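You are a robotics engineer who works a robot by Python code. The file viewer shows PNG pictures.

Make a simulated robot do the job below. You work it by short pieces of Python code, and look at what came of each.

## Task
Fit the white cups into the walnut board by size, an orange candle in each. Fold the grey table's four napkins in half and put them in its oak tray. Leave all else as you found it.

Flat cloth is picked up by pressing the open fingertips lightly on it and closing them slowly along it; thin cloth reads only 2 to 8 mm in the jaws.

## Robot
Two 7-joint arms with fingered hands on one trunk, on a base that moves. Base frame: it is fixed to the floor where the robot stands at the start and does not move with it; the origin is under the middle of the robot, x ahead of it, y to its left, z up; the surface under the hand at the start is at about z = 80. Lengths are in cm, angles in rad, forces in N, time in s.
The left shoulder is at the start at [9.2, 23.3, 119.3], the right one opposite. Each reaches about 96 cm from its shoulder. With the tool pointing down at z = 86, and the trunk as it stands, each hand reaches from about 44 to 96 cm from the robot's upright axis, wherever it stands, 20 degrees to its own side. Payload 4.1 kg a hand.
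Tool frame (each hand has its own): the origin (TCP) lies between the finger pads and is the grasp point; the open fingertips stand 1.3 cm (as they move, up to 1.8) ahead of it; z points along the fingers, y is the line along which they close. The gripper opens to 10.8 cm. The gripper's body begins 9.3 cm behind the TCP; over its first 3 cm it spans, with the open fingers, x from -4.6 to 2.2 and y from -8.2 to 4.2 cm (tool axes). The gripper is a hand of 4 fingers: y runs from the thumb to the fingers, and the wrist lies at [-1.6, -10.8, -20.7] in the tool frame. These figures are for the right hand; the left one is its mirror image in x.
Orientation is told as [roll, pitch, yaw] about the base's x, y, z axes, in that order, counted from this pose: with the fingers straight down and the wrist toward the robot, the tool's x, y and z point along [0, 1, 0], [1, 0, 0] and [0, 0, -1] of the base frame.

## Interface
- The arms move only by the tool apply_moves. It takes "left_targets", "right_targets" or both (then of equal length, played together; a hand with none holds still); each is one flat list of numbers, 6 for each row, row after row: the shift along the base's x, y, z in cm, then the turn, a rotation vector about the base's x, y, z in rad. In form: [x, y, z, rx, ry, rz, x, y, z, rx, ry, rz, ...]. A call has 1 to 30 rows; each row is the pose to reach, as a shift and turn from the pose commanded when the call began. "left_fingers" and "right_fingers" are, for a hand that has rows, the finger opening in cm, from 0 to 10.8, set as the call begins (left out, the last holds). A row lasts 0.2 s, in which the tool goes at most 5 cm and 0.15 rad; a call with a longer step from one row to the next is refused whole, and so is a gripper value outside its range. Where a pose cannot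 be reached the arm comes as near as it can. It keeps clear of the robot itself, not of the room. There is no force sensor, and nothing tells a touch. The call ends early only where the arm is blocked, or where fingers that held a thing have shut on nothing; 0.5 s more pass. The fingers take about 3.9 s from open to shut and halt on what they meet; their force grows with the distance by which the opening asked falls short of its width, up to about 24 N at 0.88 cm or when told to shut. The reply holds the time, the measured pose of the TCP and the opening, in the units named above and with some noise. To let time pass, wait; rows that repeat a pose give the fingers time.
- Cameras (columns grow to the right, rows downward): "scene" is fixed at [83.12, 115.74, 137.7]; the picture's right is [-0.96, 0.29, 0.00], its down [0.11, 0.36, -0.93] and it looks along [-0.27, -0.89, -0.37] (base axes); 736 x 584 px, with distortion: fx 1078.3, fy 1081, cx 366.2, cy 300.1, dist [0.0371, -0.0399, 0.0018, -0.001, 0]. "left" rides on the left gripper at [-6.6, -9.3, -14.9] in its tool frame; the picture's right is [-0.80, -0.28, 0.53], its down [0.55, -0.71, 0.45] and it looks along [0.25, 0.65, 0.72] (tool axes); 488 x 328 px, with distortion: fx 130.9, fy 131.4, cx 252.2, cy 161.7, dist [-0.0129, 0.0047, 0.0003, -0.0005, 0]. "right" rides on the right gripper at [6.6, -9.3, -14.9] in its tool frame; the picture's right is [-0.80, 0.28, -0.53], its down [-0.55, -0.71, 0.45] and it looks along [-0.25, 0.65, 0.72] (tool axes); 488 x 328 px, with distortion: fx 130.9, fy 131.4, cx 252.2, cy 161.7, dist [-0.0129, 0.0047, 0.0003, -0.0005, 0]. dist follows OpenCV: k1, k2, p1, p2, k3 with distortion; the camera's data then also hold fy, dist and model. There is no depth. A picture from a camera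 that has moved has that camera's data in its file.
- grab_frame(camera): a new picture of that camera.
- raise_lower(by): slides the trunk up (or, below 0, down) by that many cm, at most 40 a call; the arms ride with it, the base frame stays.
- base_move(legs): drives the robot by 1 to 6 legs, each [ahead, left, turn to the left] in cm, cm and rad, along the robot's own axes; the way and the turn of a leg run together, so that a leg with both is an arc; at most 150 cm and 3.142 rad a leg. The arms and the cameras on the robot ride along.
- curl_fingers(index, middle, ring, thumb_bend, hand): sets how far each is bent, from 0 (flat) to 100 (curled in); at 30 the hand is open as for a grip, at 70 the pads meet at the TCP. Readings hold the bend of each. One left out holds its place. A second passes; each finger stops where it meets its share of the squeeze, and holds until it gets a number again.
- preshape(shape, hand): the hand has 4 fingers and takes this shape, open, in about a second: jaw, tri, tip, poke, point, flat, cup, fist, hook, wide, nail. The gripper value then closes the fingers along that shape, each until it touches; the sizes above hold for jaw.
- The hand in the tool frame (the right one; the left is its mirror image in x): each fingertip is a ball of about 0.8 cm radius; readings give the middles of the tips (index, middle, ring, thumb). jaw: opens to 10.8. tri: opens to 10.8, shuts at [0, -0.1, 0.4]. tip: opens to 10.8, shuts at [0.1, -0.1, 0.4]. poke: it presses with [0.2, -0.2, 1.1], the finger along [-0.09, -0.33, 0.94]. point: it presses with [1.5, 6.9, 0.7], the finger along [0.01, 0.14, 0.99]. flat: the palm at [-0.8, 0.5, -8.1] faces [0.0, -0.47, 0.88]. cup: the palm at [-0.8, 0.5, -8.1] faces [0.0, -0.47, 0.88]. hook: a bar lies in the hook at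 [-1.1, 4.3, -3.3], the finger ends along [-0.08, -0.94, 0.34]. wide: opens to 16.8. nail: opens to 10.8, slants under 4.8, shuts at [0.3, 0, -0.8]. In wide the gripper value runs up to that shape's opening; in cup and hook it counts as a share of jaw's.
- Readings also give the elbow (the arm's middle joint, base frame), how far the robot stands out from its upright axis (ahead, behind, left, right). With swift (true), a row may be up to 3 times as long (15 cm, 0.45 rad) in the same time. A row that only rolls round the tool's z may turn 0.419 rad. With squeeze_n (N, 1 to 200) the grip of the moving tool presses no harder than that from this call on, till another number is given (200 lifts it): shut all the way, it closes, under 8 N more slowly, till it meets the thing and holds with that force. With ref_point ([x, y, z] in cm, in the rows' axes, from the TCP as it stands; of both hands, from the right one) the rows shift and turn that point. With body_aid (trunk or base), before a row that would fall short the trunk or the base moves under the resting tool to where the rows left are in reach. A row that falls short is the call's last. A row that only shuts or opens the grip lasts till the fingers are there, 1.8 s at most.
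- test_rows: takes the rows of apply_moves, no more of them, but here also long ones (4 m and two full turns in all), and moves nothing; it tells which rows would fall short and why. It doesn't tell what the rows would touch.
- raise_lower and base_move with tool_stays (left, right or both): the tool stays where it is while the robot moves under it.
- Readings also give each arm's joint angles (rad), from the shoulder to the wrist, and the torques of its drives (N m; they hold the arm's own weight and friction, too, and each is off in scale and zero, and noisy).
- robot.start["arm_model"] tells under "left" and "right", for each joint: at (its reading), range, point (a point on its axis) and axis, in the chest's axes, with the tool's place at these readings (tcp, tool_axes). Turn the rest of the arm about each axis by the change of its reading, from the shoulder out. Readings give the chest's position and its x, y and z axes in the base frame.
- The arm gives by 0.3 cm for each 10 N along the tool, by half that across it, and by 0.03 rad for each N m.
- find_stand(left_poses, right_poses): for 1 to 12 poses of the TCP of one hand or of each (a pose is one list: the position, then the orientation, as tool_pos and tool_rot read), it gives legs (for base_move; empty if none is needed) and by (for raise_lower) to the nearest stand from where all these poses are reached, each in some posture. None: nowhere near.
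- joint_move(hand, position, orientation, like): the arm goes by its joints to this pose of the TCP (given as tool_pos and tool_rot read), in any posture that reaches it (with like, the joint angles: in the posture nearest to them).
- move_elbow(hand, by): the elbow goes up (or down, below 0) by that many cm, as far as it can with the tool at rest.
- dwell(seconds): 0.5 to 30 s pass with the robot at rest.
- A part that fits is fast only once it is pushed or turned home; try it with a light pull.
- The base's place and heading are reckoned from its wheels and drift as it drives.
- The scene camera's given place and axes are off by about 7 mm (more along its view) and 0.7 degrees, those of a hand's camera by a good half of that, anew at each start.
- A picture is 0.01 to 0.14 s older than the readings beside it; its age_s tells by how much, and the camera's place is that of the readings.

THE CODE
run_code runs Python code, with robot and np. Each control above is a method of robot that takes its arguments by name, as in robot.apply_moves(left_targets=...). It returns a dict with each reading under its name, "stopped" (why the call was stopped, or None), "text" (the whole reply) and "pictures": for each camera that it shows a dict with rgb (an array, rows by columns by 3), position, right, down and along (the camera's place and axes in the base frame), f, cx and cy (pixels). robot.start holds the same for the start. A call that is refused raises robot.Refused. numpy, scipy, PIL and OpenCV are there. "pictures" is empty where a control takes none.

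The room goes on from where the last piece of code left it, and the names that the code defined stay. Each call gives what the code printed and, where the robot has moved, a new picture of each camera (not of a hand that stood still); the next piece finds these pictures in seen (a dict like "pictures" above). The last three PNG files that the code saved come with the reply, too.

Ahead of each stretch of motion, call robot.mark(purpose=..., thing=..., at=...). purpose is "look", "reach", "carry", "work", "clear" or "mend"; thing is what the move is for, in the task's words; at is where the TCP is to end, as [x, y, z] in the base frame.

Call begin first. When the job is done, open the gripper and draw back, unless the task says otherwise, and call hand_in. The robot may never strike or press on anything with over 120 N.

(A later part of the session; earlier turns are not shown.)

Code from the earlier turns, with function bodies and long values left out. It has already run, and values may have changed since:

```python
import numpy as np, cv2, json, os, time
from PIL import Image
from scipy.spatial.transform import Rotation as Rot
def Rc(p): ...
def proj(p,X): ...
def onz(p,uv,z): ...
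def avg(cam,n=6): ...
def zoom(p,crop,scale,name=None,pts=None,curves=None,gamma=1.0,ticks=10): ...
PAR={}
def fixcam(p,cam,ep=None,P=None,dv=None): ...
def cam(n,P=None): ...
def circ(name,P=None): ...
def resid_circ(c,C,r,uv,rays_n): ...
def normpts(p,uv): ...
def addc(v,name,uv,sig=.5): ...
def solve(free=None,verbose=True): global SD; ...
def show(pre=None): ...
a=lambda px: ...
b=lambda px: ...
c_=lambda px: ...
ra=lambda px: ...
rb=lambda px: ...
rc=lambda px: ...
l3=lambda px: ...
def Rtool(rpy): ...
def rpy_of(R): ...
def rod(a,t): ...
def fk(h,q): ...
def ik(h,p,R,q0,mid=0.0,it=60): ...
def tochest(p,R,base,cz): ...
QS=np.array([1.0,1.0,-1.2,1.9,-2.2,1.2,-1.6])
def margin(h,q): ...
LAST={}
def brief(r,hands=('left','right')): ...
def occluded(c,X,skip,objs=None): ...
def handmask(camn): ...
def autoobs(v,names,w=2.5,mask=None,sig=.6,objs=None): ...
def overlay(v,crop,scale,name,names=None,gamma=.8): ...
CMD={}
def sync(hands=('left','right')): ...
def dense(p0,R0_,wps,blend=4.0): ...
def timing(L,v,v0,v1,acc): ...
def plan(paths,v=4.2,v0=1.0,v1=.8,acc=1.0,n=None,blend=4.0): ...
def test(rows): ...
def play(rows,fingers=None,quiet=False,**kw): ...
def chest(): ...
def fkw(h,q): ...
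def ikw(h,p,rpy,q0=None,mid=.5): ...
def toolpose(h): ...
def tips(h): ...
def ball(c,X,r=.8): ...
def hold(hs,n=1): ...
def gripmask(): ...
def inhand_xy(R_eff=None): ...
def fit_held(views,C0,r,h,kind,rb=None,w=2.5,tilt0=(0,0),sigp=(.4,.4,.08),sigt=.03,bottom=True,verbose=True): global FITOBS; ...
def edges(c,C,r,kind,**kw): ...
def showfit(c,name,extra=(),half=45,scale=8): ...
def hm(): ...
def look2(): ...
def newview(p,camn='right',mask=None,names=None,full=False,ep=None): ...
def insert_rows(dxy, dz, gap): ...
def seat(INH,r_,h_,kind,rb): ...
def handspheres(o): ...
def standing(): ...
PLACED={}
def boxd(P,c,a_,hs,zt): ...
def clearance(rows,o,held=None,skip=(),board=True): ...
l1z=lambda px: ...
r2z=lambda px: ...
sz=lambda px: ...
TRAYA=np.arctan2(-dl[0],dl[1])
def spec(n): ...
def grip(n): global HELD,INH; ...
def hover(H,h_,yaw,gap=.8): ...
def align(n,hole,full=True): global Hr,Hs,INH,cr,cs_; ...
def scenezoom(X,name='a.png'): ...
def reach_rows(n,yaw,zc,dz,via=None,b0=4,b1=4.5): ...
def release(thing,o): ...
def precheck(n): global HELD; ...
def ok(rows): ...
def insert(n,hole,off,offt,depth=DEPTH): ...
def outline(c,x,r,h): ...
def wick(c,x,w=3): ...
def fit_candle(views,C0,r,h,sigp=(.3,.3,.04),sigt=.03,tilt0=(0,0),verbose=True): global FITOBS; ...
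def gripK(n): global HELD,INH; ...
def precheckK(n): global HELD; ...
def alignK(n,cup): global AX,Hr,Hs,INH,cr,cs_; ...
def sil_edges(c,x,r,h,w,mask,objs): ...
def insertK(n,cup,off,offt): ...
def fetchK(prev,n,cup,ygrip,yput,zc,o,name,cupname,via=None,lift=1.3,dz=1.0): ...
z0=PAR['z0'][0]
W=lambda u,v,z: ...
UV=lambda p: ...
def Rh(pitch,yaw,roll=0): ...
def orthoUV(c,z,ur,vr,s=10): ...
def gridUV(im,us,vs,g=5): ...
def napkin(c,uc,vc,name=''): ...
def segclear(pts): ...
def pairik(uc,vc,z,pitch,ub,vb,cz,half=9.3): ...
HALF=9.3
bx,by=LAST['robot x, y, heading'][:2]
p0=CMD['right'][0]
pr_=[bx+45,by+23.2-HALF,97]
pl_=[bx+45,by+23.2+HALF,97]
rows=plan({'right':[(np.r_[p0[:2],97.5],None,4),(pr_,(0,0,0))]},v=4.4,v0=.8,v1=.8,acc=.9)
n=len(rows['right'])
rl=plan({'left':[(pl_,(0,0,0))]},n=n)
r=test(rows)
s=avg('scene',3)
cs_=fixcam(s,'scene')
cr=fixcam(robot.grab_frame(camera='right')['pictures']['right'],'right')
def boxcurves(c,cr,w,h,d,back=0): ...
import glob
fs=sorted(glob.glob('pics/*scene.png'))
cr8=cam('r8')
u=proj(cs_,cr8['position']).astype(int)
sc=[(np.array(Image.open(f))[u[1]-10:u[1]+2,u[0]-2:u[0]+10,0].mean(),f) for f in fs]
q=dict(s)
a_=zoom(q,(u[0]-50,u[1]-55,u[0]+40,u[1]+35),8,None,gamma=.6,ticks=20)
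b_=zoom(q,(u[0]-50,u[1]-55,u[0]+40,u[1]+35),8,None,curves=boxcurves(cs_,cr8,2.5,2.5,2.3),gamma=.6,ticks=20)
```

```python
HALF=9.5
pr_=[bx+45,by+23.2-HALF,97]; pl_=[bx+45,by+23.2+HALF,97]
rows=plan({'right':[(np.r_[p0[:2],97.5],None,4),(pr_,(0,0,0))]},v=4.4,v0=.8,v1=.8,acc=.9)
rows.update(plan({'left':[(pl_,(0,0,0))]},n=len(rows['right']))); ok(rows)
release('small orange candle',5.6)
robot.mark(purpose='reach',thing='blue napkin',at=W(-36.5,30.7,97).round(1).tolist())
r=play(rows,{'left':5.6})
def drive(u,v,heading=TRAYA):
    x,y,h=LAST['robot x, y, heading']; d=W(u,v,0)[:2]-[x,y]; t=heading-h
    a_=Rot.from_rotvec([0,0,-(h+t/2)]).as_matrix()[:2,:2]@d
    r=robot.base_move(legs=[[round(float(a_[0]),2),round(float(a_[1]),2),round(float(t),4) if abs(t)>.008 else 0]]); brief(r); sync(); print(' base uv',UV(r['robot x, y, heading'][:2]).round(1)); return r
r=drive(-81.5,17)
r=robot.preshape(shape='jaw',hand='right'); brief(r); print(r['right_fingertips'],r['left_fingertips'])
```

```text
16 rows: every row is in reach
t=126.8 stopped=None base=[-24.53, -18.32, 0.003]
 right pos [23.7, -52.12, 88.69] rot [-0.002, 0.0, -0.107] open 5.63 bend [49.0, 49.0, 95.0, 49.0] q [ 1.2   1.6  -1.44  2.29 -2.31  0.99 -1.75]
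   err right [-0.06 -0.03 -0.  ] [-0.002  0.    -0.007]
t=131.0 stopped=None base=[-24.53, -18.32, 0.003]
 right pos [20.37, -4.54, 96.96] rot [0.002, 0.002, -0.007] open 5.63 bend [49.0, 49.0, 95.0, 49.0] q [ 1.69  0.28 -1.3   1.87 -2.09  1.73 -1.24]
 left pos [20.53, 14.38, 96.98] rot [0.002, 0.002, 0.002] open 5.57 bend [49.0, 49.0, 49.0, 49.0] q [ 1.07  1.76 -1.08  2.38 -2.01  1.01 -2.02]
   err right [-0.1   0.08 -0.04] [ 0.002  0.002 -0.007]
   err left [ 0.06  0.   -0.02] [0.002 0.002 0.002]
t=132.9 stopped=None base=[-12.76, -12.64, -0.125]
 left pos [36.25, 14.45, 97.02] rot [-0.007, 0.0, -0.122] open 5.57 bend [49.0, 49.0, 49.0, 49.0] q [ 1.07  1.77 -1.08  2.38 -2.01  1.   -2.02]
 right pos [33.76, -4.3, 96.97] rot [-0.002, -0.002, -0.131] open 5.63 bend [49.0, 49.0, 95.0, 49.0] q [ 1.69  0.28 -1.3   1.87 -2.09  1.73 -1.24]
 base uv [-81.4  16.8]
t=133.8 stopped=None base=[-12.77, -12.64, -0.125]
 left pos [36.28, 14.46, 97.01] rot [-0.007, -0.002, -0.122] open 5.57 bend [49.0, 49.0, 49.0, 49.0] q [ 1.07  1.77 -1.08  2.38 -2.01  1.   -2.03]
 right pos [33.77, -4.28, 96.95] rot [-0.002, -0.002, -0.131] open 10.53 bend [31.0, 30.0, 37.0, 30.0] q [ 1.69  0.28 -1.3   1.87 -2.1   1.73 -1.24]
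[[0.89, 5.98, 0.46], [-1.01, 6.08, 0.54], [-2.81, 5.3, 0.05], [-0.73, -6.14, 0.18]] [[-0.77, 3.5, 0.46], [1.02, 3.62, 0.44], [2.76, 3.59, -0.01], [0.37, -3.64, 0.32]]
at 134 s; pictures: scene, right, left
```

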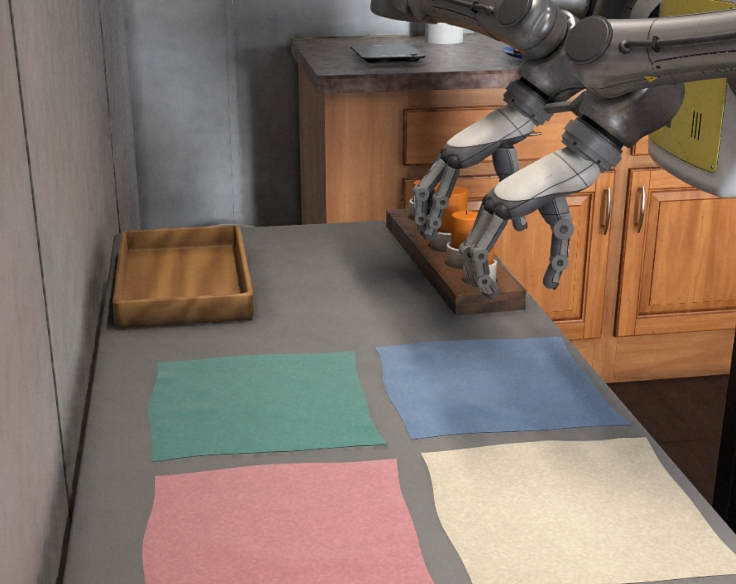

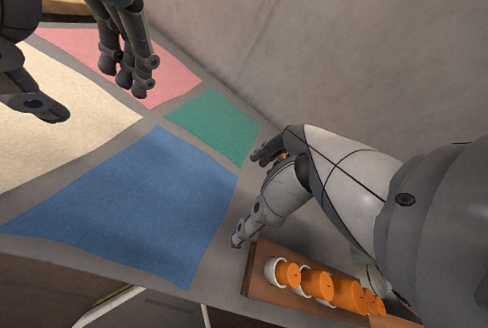

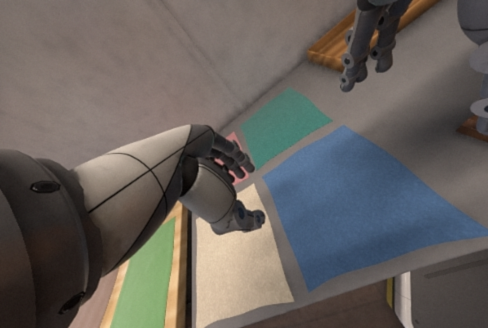

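```python
def cams(n=2): return {k:fixcam(avg(k,n),k) for k in ('left','right')}
Cn=cams()
zt=z0; z0=zt-.15
for k in Cn: napkin(Cn[k],-36.5,40.2,'blue '+k); napkin(Cn[k],-8.7,40.2,'green '+k)
napkin(cam('s5'),-36.5,40.2,'blue scene');napkin(cam('r10'),-36.5,40.2,'blue r10');napkin(cam('l2'),-36.5,40.2,'blue l2');napkin(cam('s5'),-8.7,40.2,'green scene'); z0=zt
a_=gridUV(*orthoUV(Cn['left'],z0,(-55,15),(5,90))); b_=gridUV(*orthoUV(Cn['right'],z0,(-55,15),(5,90)))
Image.fromarray(a_).save('a.png');Image.fromarray(b_).save('b.png')
print('board corners',UV(onz(Cn['right'],[[256,237],[243,295]],z0+2.79)),UV(PAR['B4']),UV(PAR['B3']))
```

```text
blue left far,near,mid {9.3: (-23.8, -48.4, -36.1), 0: (-23.2, -48.6, -35.9), -9.3: (-24.3, -49.0, -36.65)} left,right [(52.0, 27.6), (52.5, 27.2), (52.8, 28.3)]
green left far,near,mid {9.3: (3.8, -20.3, -8.25), 0: (4.4, -20.6, -8.1), -9.3: (3.3, -21.0, -8.85)} left,right [(51.9, 27.8), (52.5, 27.4), (52.8, 28.3)]
blue right far,near,mid {9.3: (-24.0, -48.4, -36.2), 0: (-23.4, -48.6, -36.0), -9.3: (-24.4, -49.0, -36.7)} left,right [(52.0, 27.7), (52.5, 27.2), (52.8, 28.3)]
green right far,near,mid {9.3: (3.7, -20.5, -8.4), 0: (4.1, -20.7, -8.3), -9.3: (3.3, -21.2, -8.95)} left,right [(52.0, 27.8), (52.5, 27.4), (52.8, 28.3)]
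blue scene far,near,mid {9.3: (-24.0, -48.6, -36.3), 0: (-23.5, -48.8, -36.15), -9.3: (-24.5, -49.2, -36.85)} left,right [(52.4, 27.9), (53.0, 27.5), (53.1, 28.5)]
blue r10 far,near,mid {9.3: (-24.4, -40.9, -32.65), 0: (-23.8, -48.7, -36.25), -9.3: (-24.7, -49.3, -37.0)} left,right [(51.9, 27.6), (52.4, 27.2), (44.0, 28.1)]
blue l2 far,near,mid {9.3: (-24.2, -48.8, -36.5), 0: (-23.5, -48.9, -36.2), -9.3: (-24.7, -49.3, -37.0)} left,right [(52.1, 27.7), (52.5, 27.3), (52.8, 28.2)]
green scene far,near,mid {9.3: (3.9, -20.7, -8.4), 0: (4.5, -20.8, -8.15), -9.3: (3.4, -21.3, -8.95)} left,right [(52.4, 28.1), (52.9, 27.7), (53.1, 28.6)]
board corners [[-37.77321912  19.04520188]
 [-47.52866546  18.99858682]] [-37.6280786   18.47398277] [-47.85945444  17.97782648]
at 134 s; pictures: a.png, b.png
```

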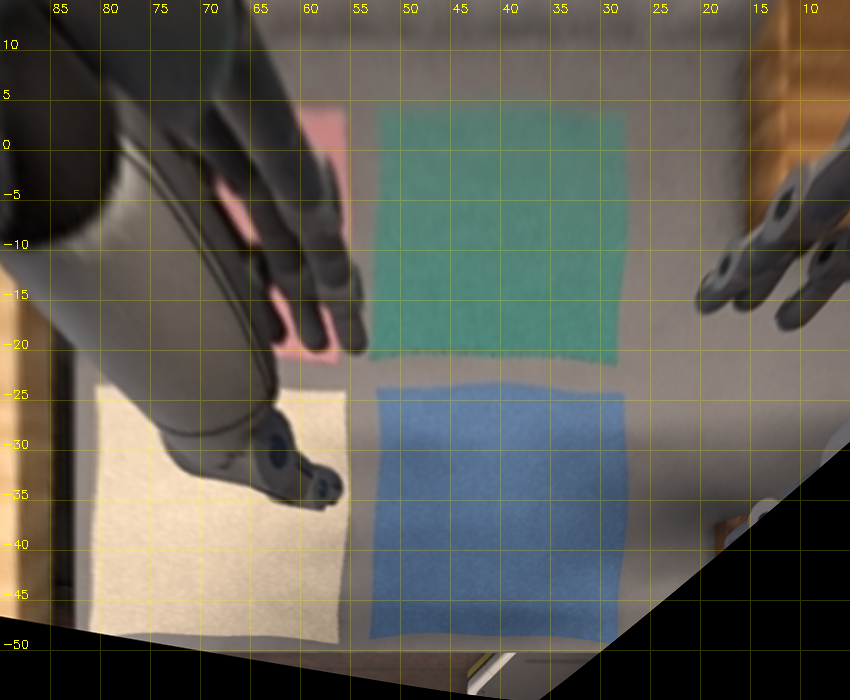

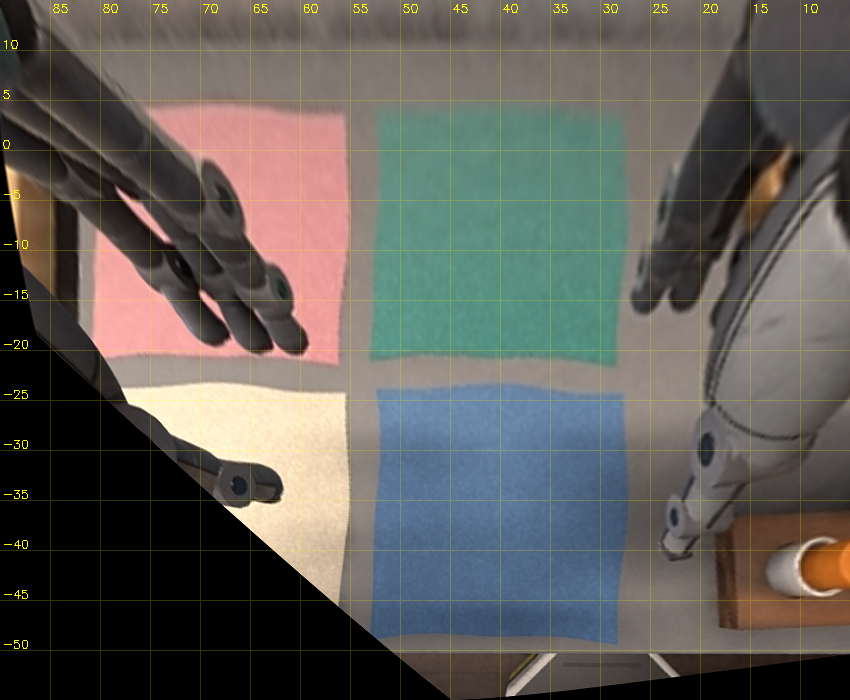

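```python
sync()
YN=TRAYA-.02; ZP=81.4
def both(u,v,z,rpy,blend=None,du=0.0,half=None):
    hf=HALF if half is None else half
    o={'left':(W(u+du,v+hf,z),rpy),'right':(W(u-du,v-hf,z),rpy)}
    return {h:w+((blend,) if blend is not None else ()) for h,w in o.items()}
def paths(*ws): return {h:[w[h] for w in ws] for h in ('left','right')}
rows=plan(paths(both(-36.28,39.9,87,(0,0,YN),du=.22),both(-36.28,39.9,ZP,(0,0,YN),du=.22)),v=2.4,v0=.8,v1=.2,acc=.35); ok(rows)
robot.mark(purpose='reach',thing='blue napkin',at=W(-36.5,30.4,ZP).round(1).tolist())
r=play(rows,{'left':4.5,'right':4.5}); print(r['left_fingertips'],r['right_fingertips']); print(r['left_joint torques'],r['right_joint torques'])
def closeups(name='a.png'):
    s=avg('scene',2); c=fixcam(s,'scene'); ims=[]
    for h in ('left','right'):
        u=proj(c,np.array(LAST[h+'_tool_pos'])).astype(int); u=np.clip(u,[60,60],[676,544]); ims.append(zoom(s,(u[0]-60,u[1]-60,u[0]+60,u[1]+40),6,None,gamma=.75,ticks=0))
    l=avg('left',1); r_=avg('right',1)
    Image.fromarray(np.concatenate([np.concatenate(ims,1),np.concatenate([zoom(l,(200,140,320,240),6,None,gamma=.7,ticks=0),zoom(r_,(180,140,300,240),6,None,gamma=.7,ticks=0)],1)],0)).save(name)
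closeups()
```

```text
11 rows: every row is in reach
t=136.4 stopped=None base=[-12.77, -12.64, -0.125]
 left pos [35.94, 14.46, 81.39] rot [-0.002, 0.002, -0.14] open 4.54 bend [53.0, 54.0, 53.0, 53.0] q [ 0.78  1.53 -1.18  2.32 -2.52  0.95 -1.8 ]
 right pos [33.36, -4.32, 81.41] rot [-0.002, -0.002, -0.131] open 4.46 bend [53.0, 53.0, 53.0, 53.0] q [ 1.49  0.16 -1.54  1.79 -2.35  1.61 -1.14]
   err left [-0.07 -0.01 -0.01] [-0.002  0.002 -0.004]
   err right [-0.03  0.03  0.01] [-0.002 -0.002  0.004]
[[-0.94, 2.99, 0.38], [1.03, 2.97, 0.45], [2.7, 3.11, -0.04], [0.31, -3.13, 0.25]] [[0.93, 2.91, 0.41], [-0.93, 2.99, 0.35], [-2.79, 3.08, -0.04], [-0.29, -3.02, 0.37]]
[11.43, 9.76, 9.67, 3.53, 0.16, -0.16, 0.09] [26.19, 5.47, 12.95, 1.76, -0.05, 0.35, 0.15]
at 136 s; pictures: scene, right, left, a.png
```

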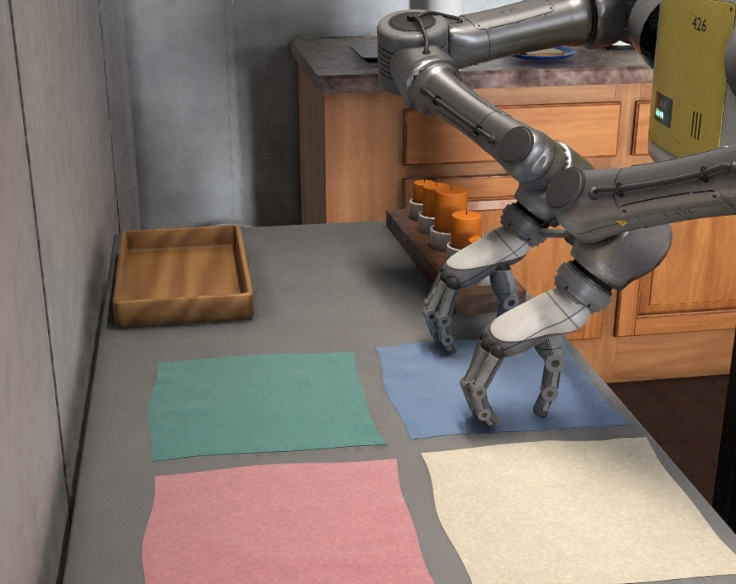

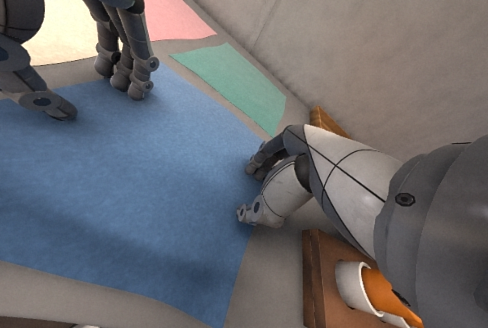

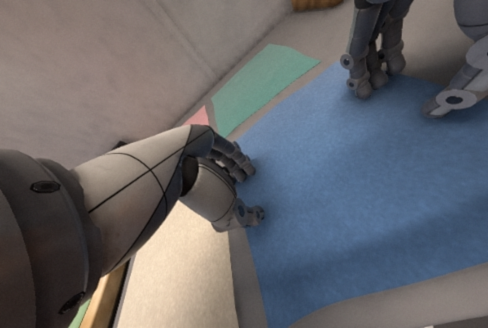

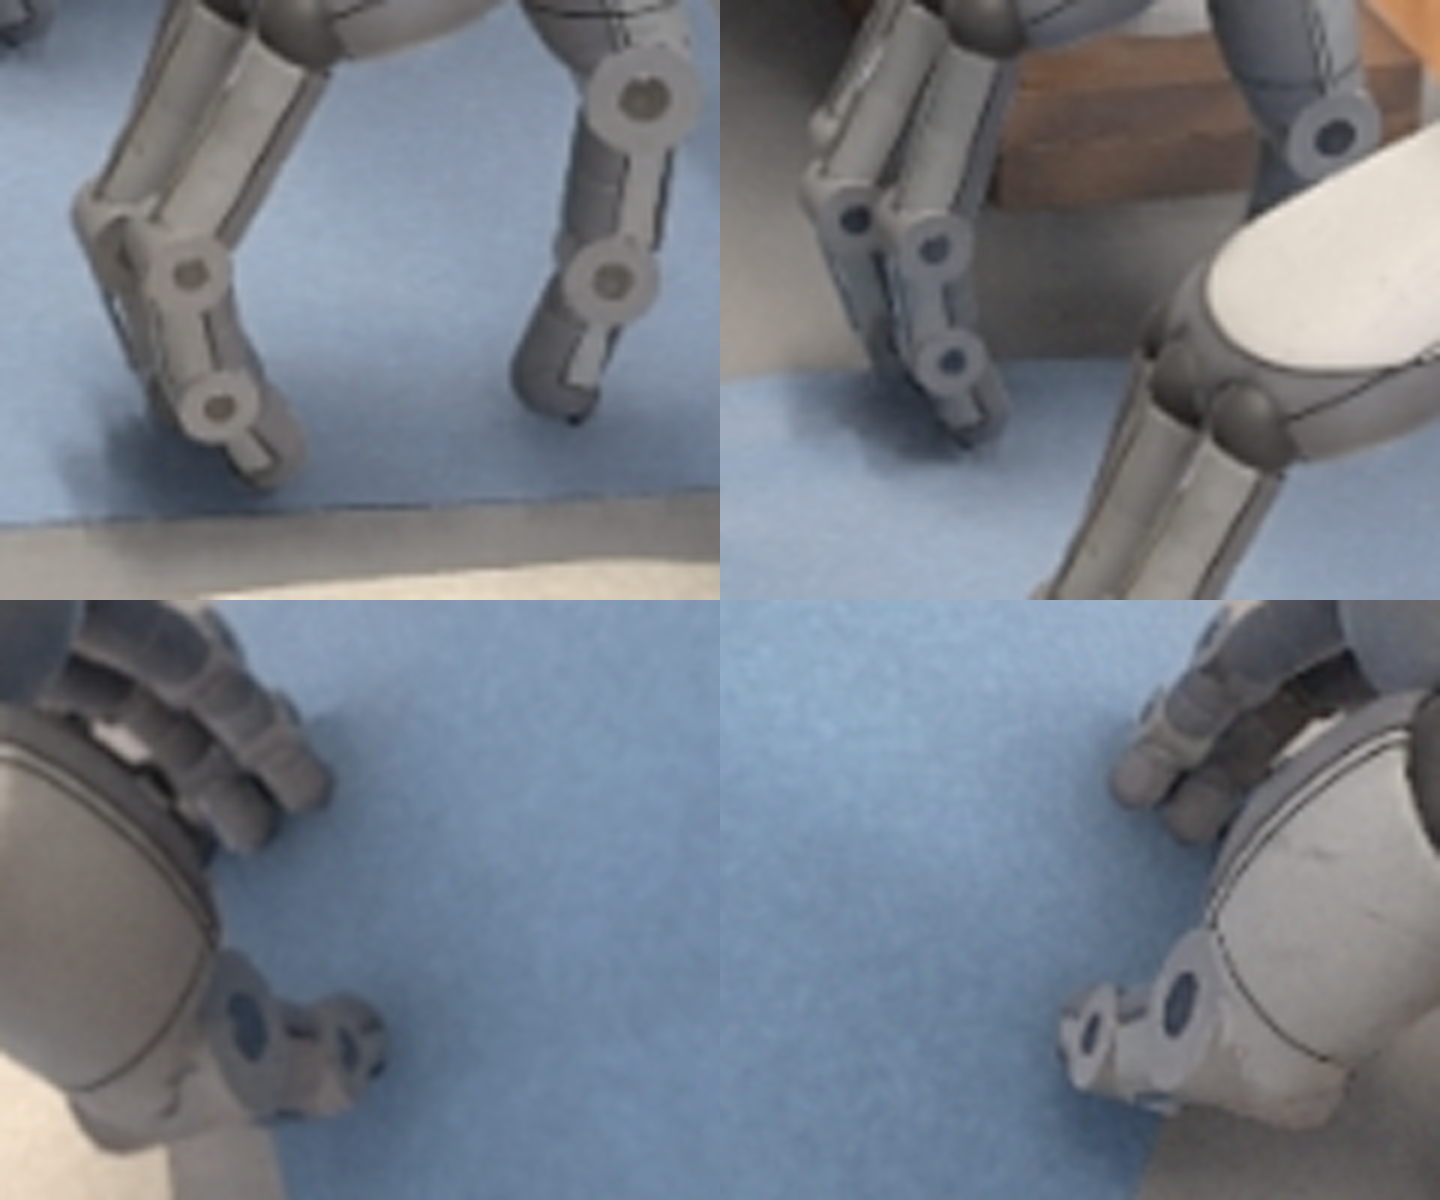

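```python
def torq(n=5):
    rs=[robot.grab_frame(camera='scene') for i in range(1)]
    return {h:np.array(LAST[h+'_joint torques']) for h in ('left','right')}
def force(h,dt):
    p,R,pts=fkw(h,np.array(LAST[h+'_joint angles'])); _,_,_,ax=fk(h,np.array(LAST[h+'_joint angles'])); ax=ax@chest()[1].T
    J=np.cross(ax,(p-pts)/100); return -np.linalg.lstsq(J,dt,rcond=None)[0]
T0=torq()
def dz_both(dz,n=1):
    x=np.zeros((n,6)); x[:,2]=np.linspace(dz/n,dz,n); return {'left':x,'right':x.copy()}
robot.mark(purpose='work',thing='blue napkin (pinch its middle line)',at=W(-36.5,30.4,81.15).round(1).tolist())
r=play(dz_both(-.25,2)); print(r['left_fingertips'],r['right_fingertips'])
T1=torq()
for h in T0: print(h,(T1[h]-T0[h]).round(2),force(h,T1[h]-T0[h]).round(1))
closeups()
```

```text
t=137.3 stopped=None base=[-12.77, -12.63, -0.125]
 left pos [35.98, 14.45, 81.35] rot [-0.002, -0.005, -0.14] open 4.56 bend [53.0, 54.0, 53.0, 53.0] q [ 0.78  1.53 -1.18  2.32 -2.53  0.95 -1.8 ]
 right pos [33.4, -4.34, 81.33] rot [0.0, -0.004, -0.131] open 4.46 bend [53.0, 53.0, 53.0, 53.0] q [ 1.49  0.16 -1.55  1.79 -2.35  1.6  -1.14]
   err left [-0.03 -0.02  0.2 ] [-0.003 -0.005 -0.004]
   err right [0.01 0.01 0.18] [-0.    -0.004  0.005]
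[[-0.94, 2.99, 0.38], [1.03, 2.97, 0.45], [2.7, 3.11, -0.04], [0.31, -3.13, 0.25]] [[0.93, 2.91, 0.41], [-0.93, 2.99, 0.35], [-2.79, 3.08, -0.04], [-0.29, -3.02, 0.37]]
left [-1.26 -0.66 -1.89 -1.12  0.15 -0.14 -0.12] [-1.5  0.1  6.1]
right [-1.61  0.02 -1.91 -0.6   0.42 -0.11 -0.13] [-0.7  0.5  5.3]
at 137 s; pictures: scene, a.png
```

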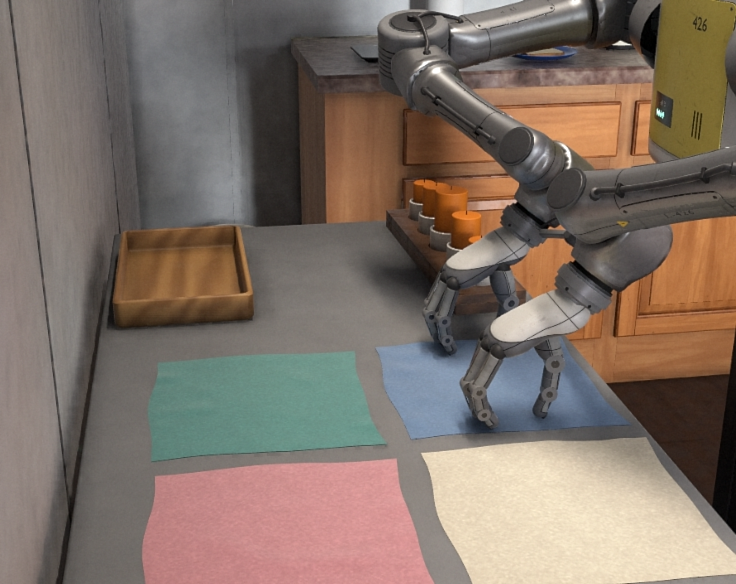

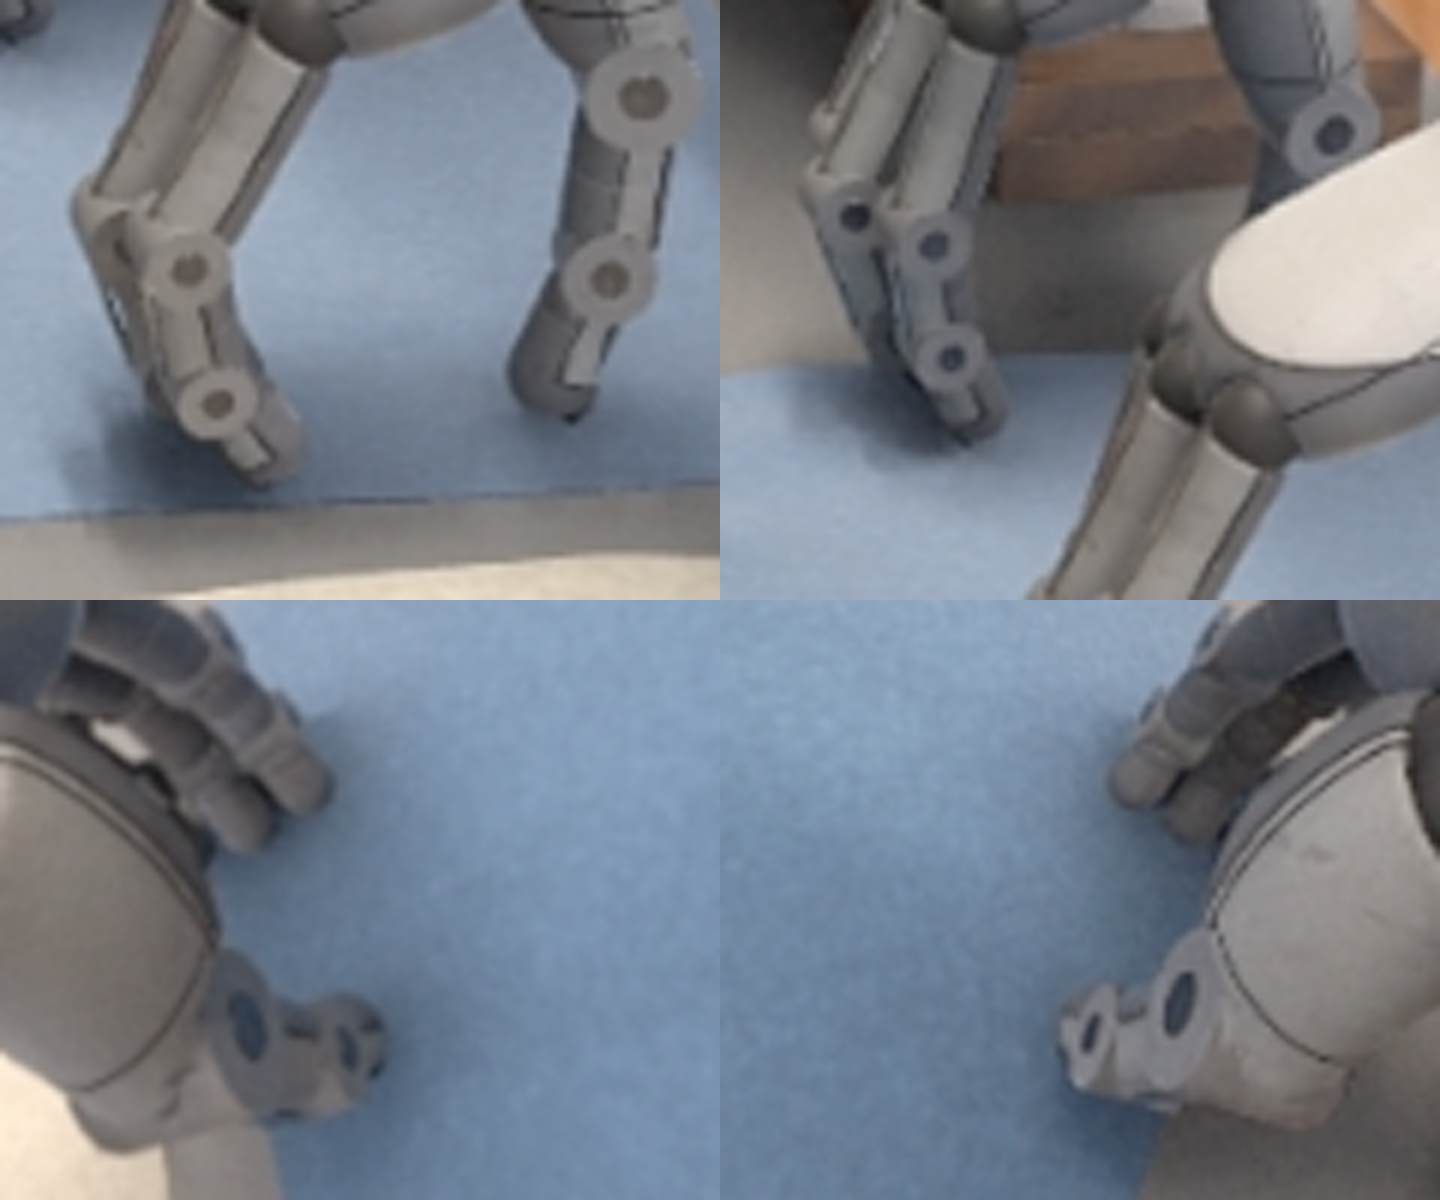

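```python
r=play(hold(['left','right'],1),{'left':0,'right':0},squeeze_n=7.5); print(r['left_fingertips'],r['right_fingertips'])
closeups()
```

```text
t=140.8 stopped=None base=[-12.76, -12.64, -0.125]
 left pos [36.07, 14.45, 81.32] rot [-0.002, -0.005, -0.14] open 0.73 bend [57.0, 70.0, 68.0, 71.0] q [ 0.78  1.53 -1.18  2.32 -2.53  0.95 -1.8 ]
 right pos [33.44, -4.35, 81.26] rot [-0.002, -0.004, -0.131] open 0.48 bend [65.0, 72.0, 71.0, 68.0] q [ 1.49  0.16 -1.55  1.79 -2.35  1.6  -1.14]
   err left [ 0.06 -0.02  0.17] [-0.003 -0.005 -0.004]
   err right [0.05 0.   0.11] [-0.002 -0.004  0.004]
[[-0.79, 2.57, 0.38], [0.97, 0.57, 0.36], [2.7, 1.1, 0.06], [-0.24, -0.22, 0.22]] [[0.77, 1.61, 0.39], [-1.03, -0.02, 0.4], [-2.72, 0.3, -0.05], [0.07, -0.85, 0.23]]
at 141 s; pictures: scene, right, left, a.png
```

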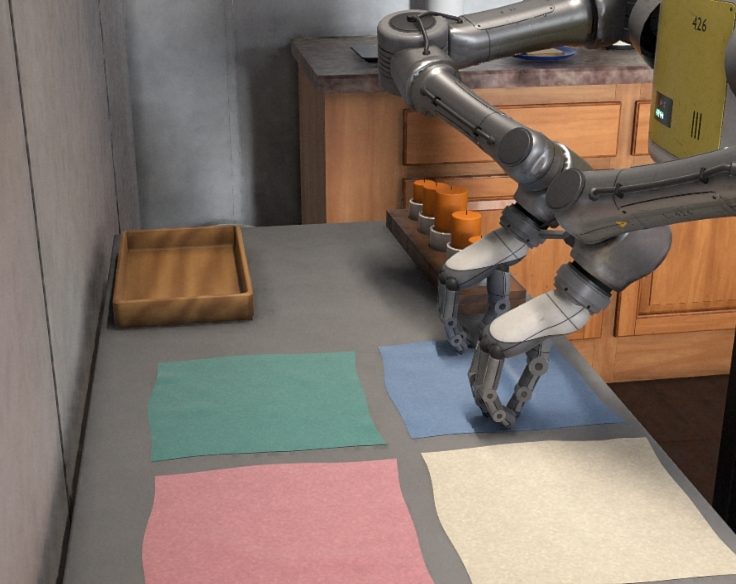

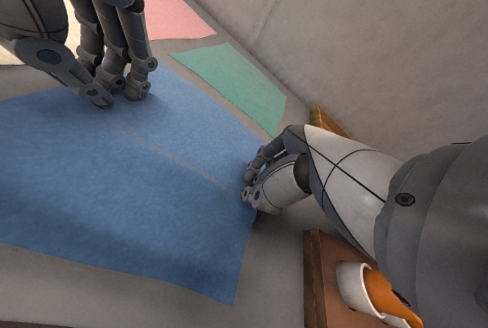

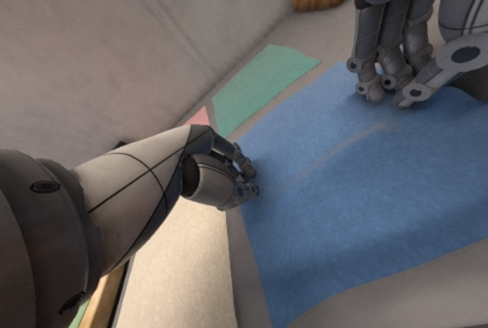

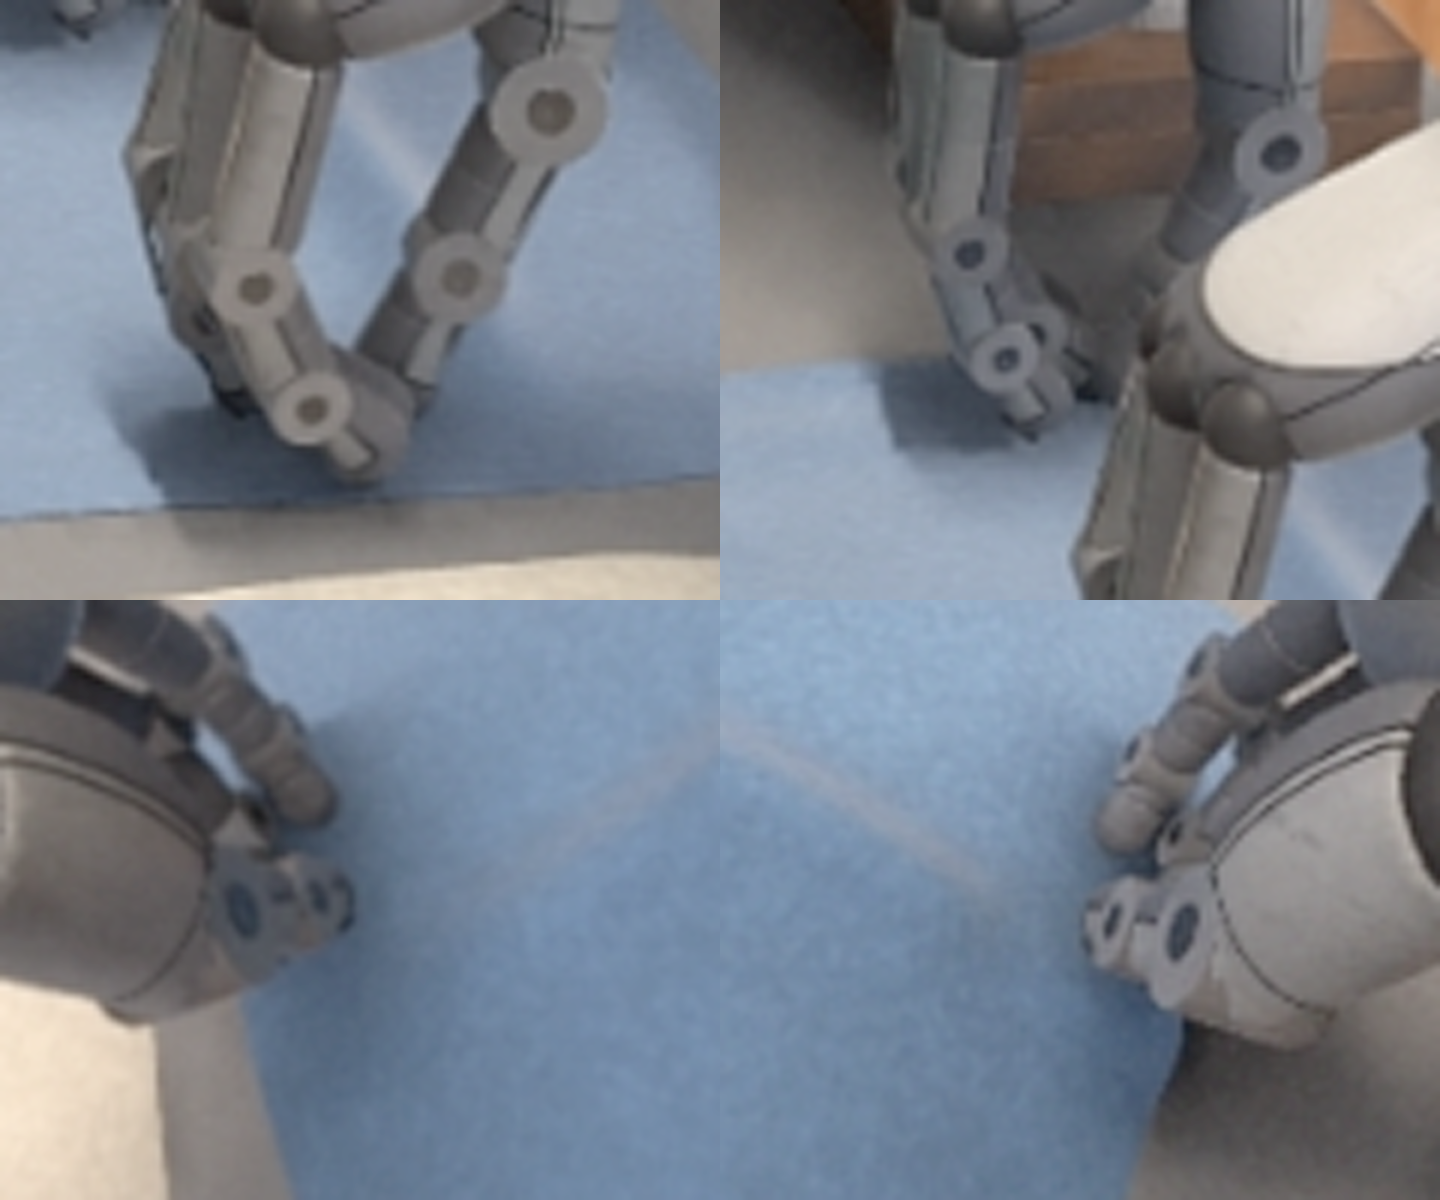

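```python
Cn=cams(3)
ims=[gridUV(*orthoUV(Cn[k],z0,(-53,-19),(23,57),20),g=2) for k in ('left','right')]
Image.fromarray(np.concatenate(ims,1)).save('a.png')
s=avg('scene',3); zoom(s,(360,320,640,450),5,'b.png',gamma=.9,ticks=20)
ims=[zoom(Cn['left'],(230,40,470,240),3,None,gamma=.8,ticks=0),zoom(Cn['right'],(40,40,280,240),3,None,gamma=.8,ticks=0)]
Image.fromarray(np.concatenate(ims,1)).save('c.png')
print(UV(tips('left')).round(1),UV(tips('right')).round(1))
```

```text
[[-33.4  48.5]
 [-35.4  50.3]
 [-34.8  52.1]
 [-36.2  49.2]] [[-34.8  31.2]
 [-36.5  29.4]
 [-36.2  27.7]
 [-37.3  30.5]]
at 141 s; pictures: a.png, b.png, c.png
```

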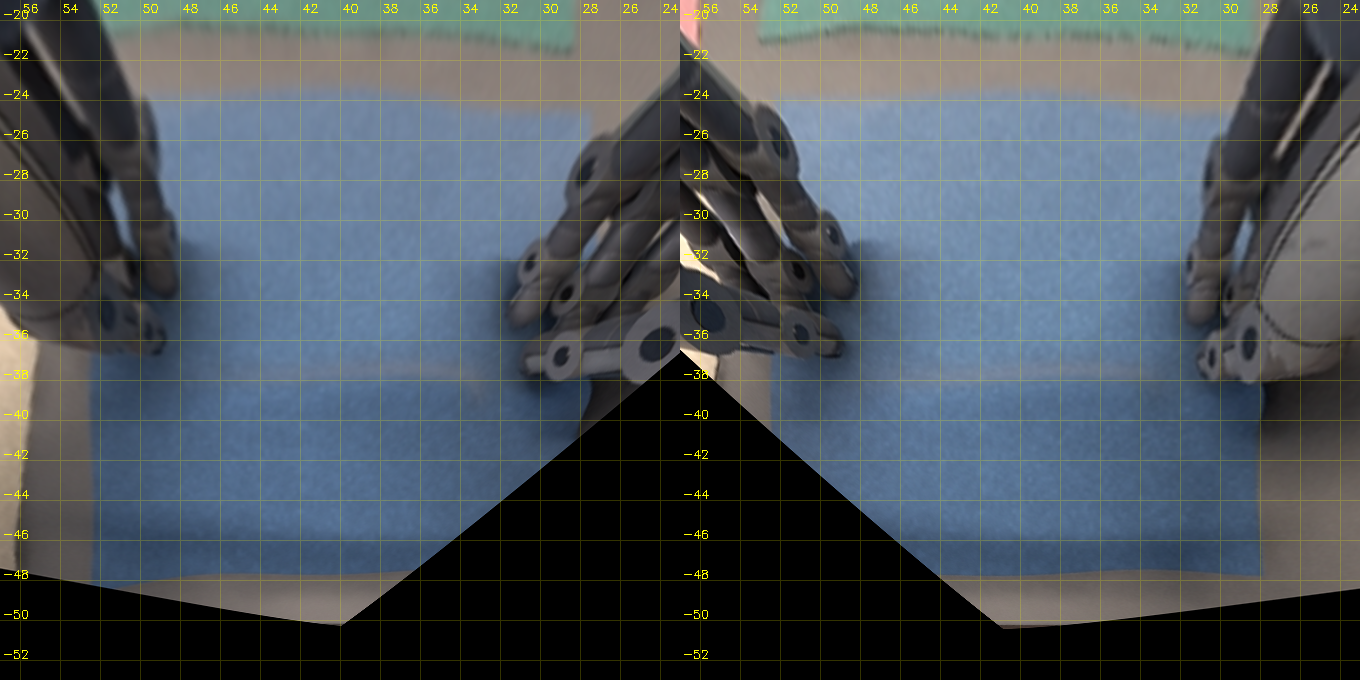

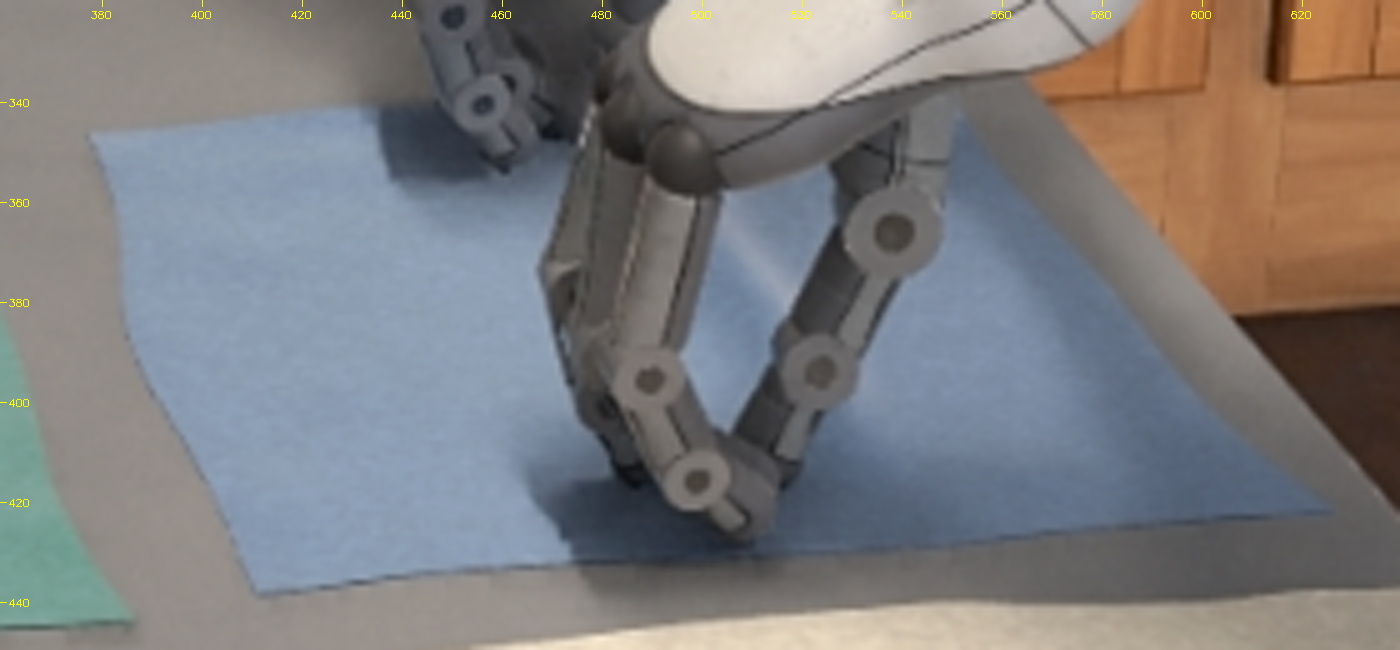

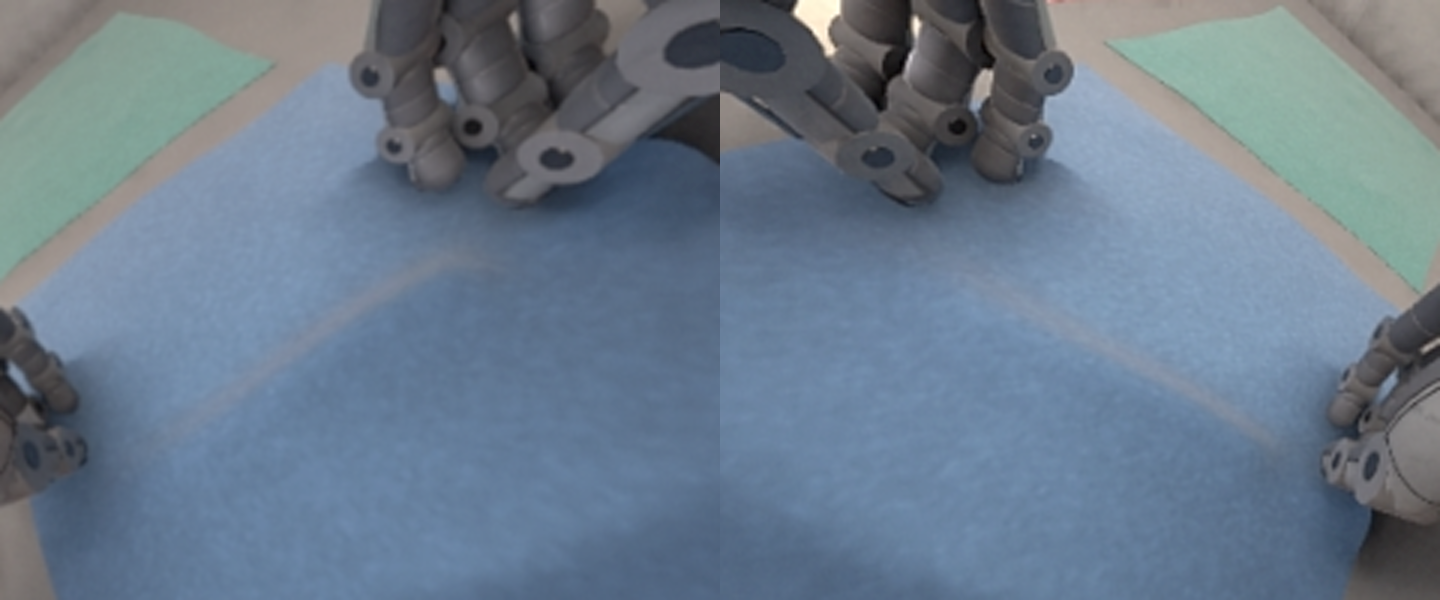

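```python
x=np.zeros((7,6)); x[:,2]=[.12,.25,.6,1.2,2.1,3.1,4]
robot.mark(purpose='work',thing='blue napkin (lift by its middle line to fold it)',at=W(-36.5,30.4,85.2).round(1).tolist())
r=play({'left':x,'right':x.copy()},{'left':0,'right':0},squeeze_n=20); print(r['left_fingertips'],r['right_fingertips'])
closeups()
```

```text
t=142.0 stopped=stopped in row 5 (right hand): the held thing left the tool; the commanded pose is now the measured one base=[-12.77, -12.64, -0.125]
 left pos [35.94, 14.42, 82.42] rot [-0.002, 0.0, -0.138] open 0.0 bend [68.0, 70.0, 72.0, 70.0] q [ 0.8   1.55 -1.18  2.33 -2.5   0.96 -1.81]
 right pos [33.38, -4.36, 82.43] rot [-0.002, -0.004, -0.131] open 0.0 bend [68.0, 71.0, 72.0, 70.0] q [ 1.5   0.17 -1.53  1.8  -2.33  1.61 -1.14]
   err left [-0.07 -0.05 -2.73] [-0.002  0.    -0.002]
   err right [-0.01 -0.01 -2.72] [-0.002 -0.004  0.004]
STOPPED time_s: 142.0
left_tool_pos: [35.94, 14.42, 82.42]
left_tool_rot: [-0.002, 0.0, -0.138]
left_opening: 0.0
left_shape: jaw
left_bend: [68.0, 70.0, 72.0, 70.0]
left_fingertips: [[-0.9, 0.87, 0.51], [1.09, 0.56, 0.56], [2.64, 0.04, -0.02], [-0.22, -0.36, 0.39]]
left_joint angles: [0.796, 1.548, -1.175, 2.332, -2.496, 0.955, -1.812]
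left_joint torques: [12.99, 9.96, 10.19, 2.85, 0.16, -0.3, 0.04]
left_elbow: [14.8, 44.9, 119.2]
right_tool_pos: [33.38, -4.36, 82.43]
right_tool_rot: [-0.002, -0.004, -0.131]
right_opening: 0.0
right_shape: jaw
right_bend: [68.0, 71.0, 72.0, 70.0]
right_fingertips: [[
[[-0.9, 0.87, 0.51], [1.09, 0.56, 0.56], [2.64, 0.04, -0.02], [-0.22, -0.36, 0.39]] [[0.93, 0.34, 0.48], [-0.96, -0.01, 0.52], [-2.69, 0.03, 0.01], [0.09, -0.54, 0.53]]
at 142 s; pictures: scene, right, left, a.png
```

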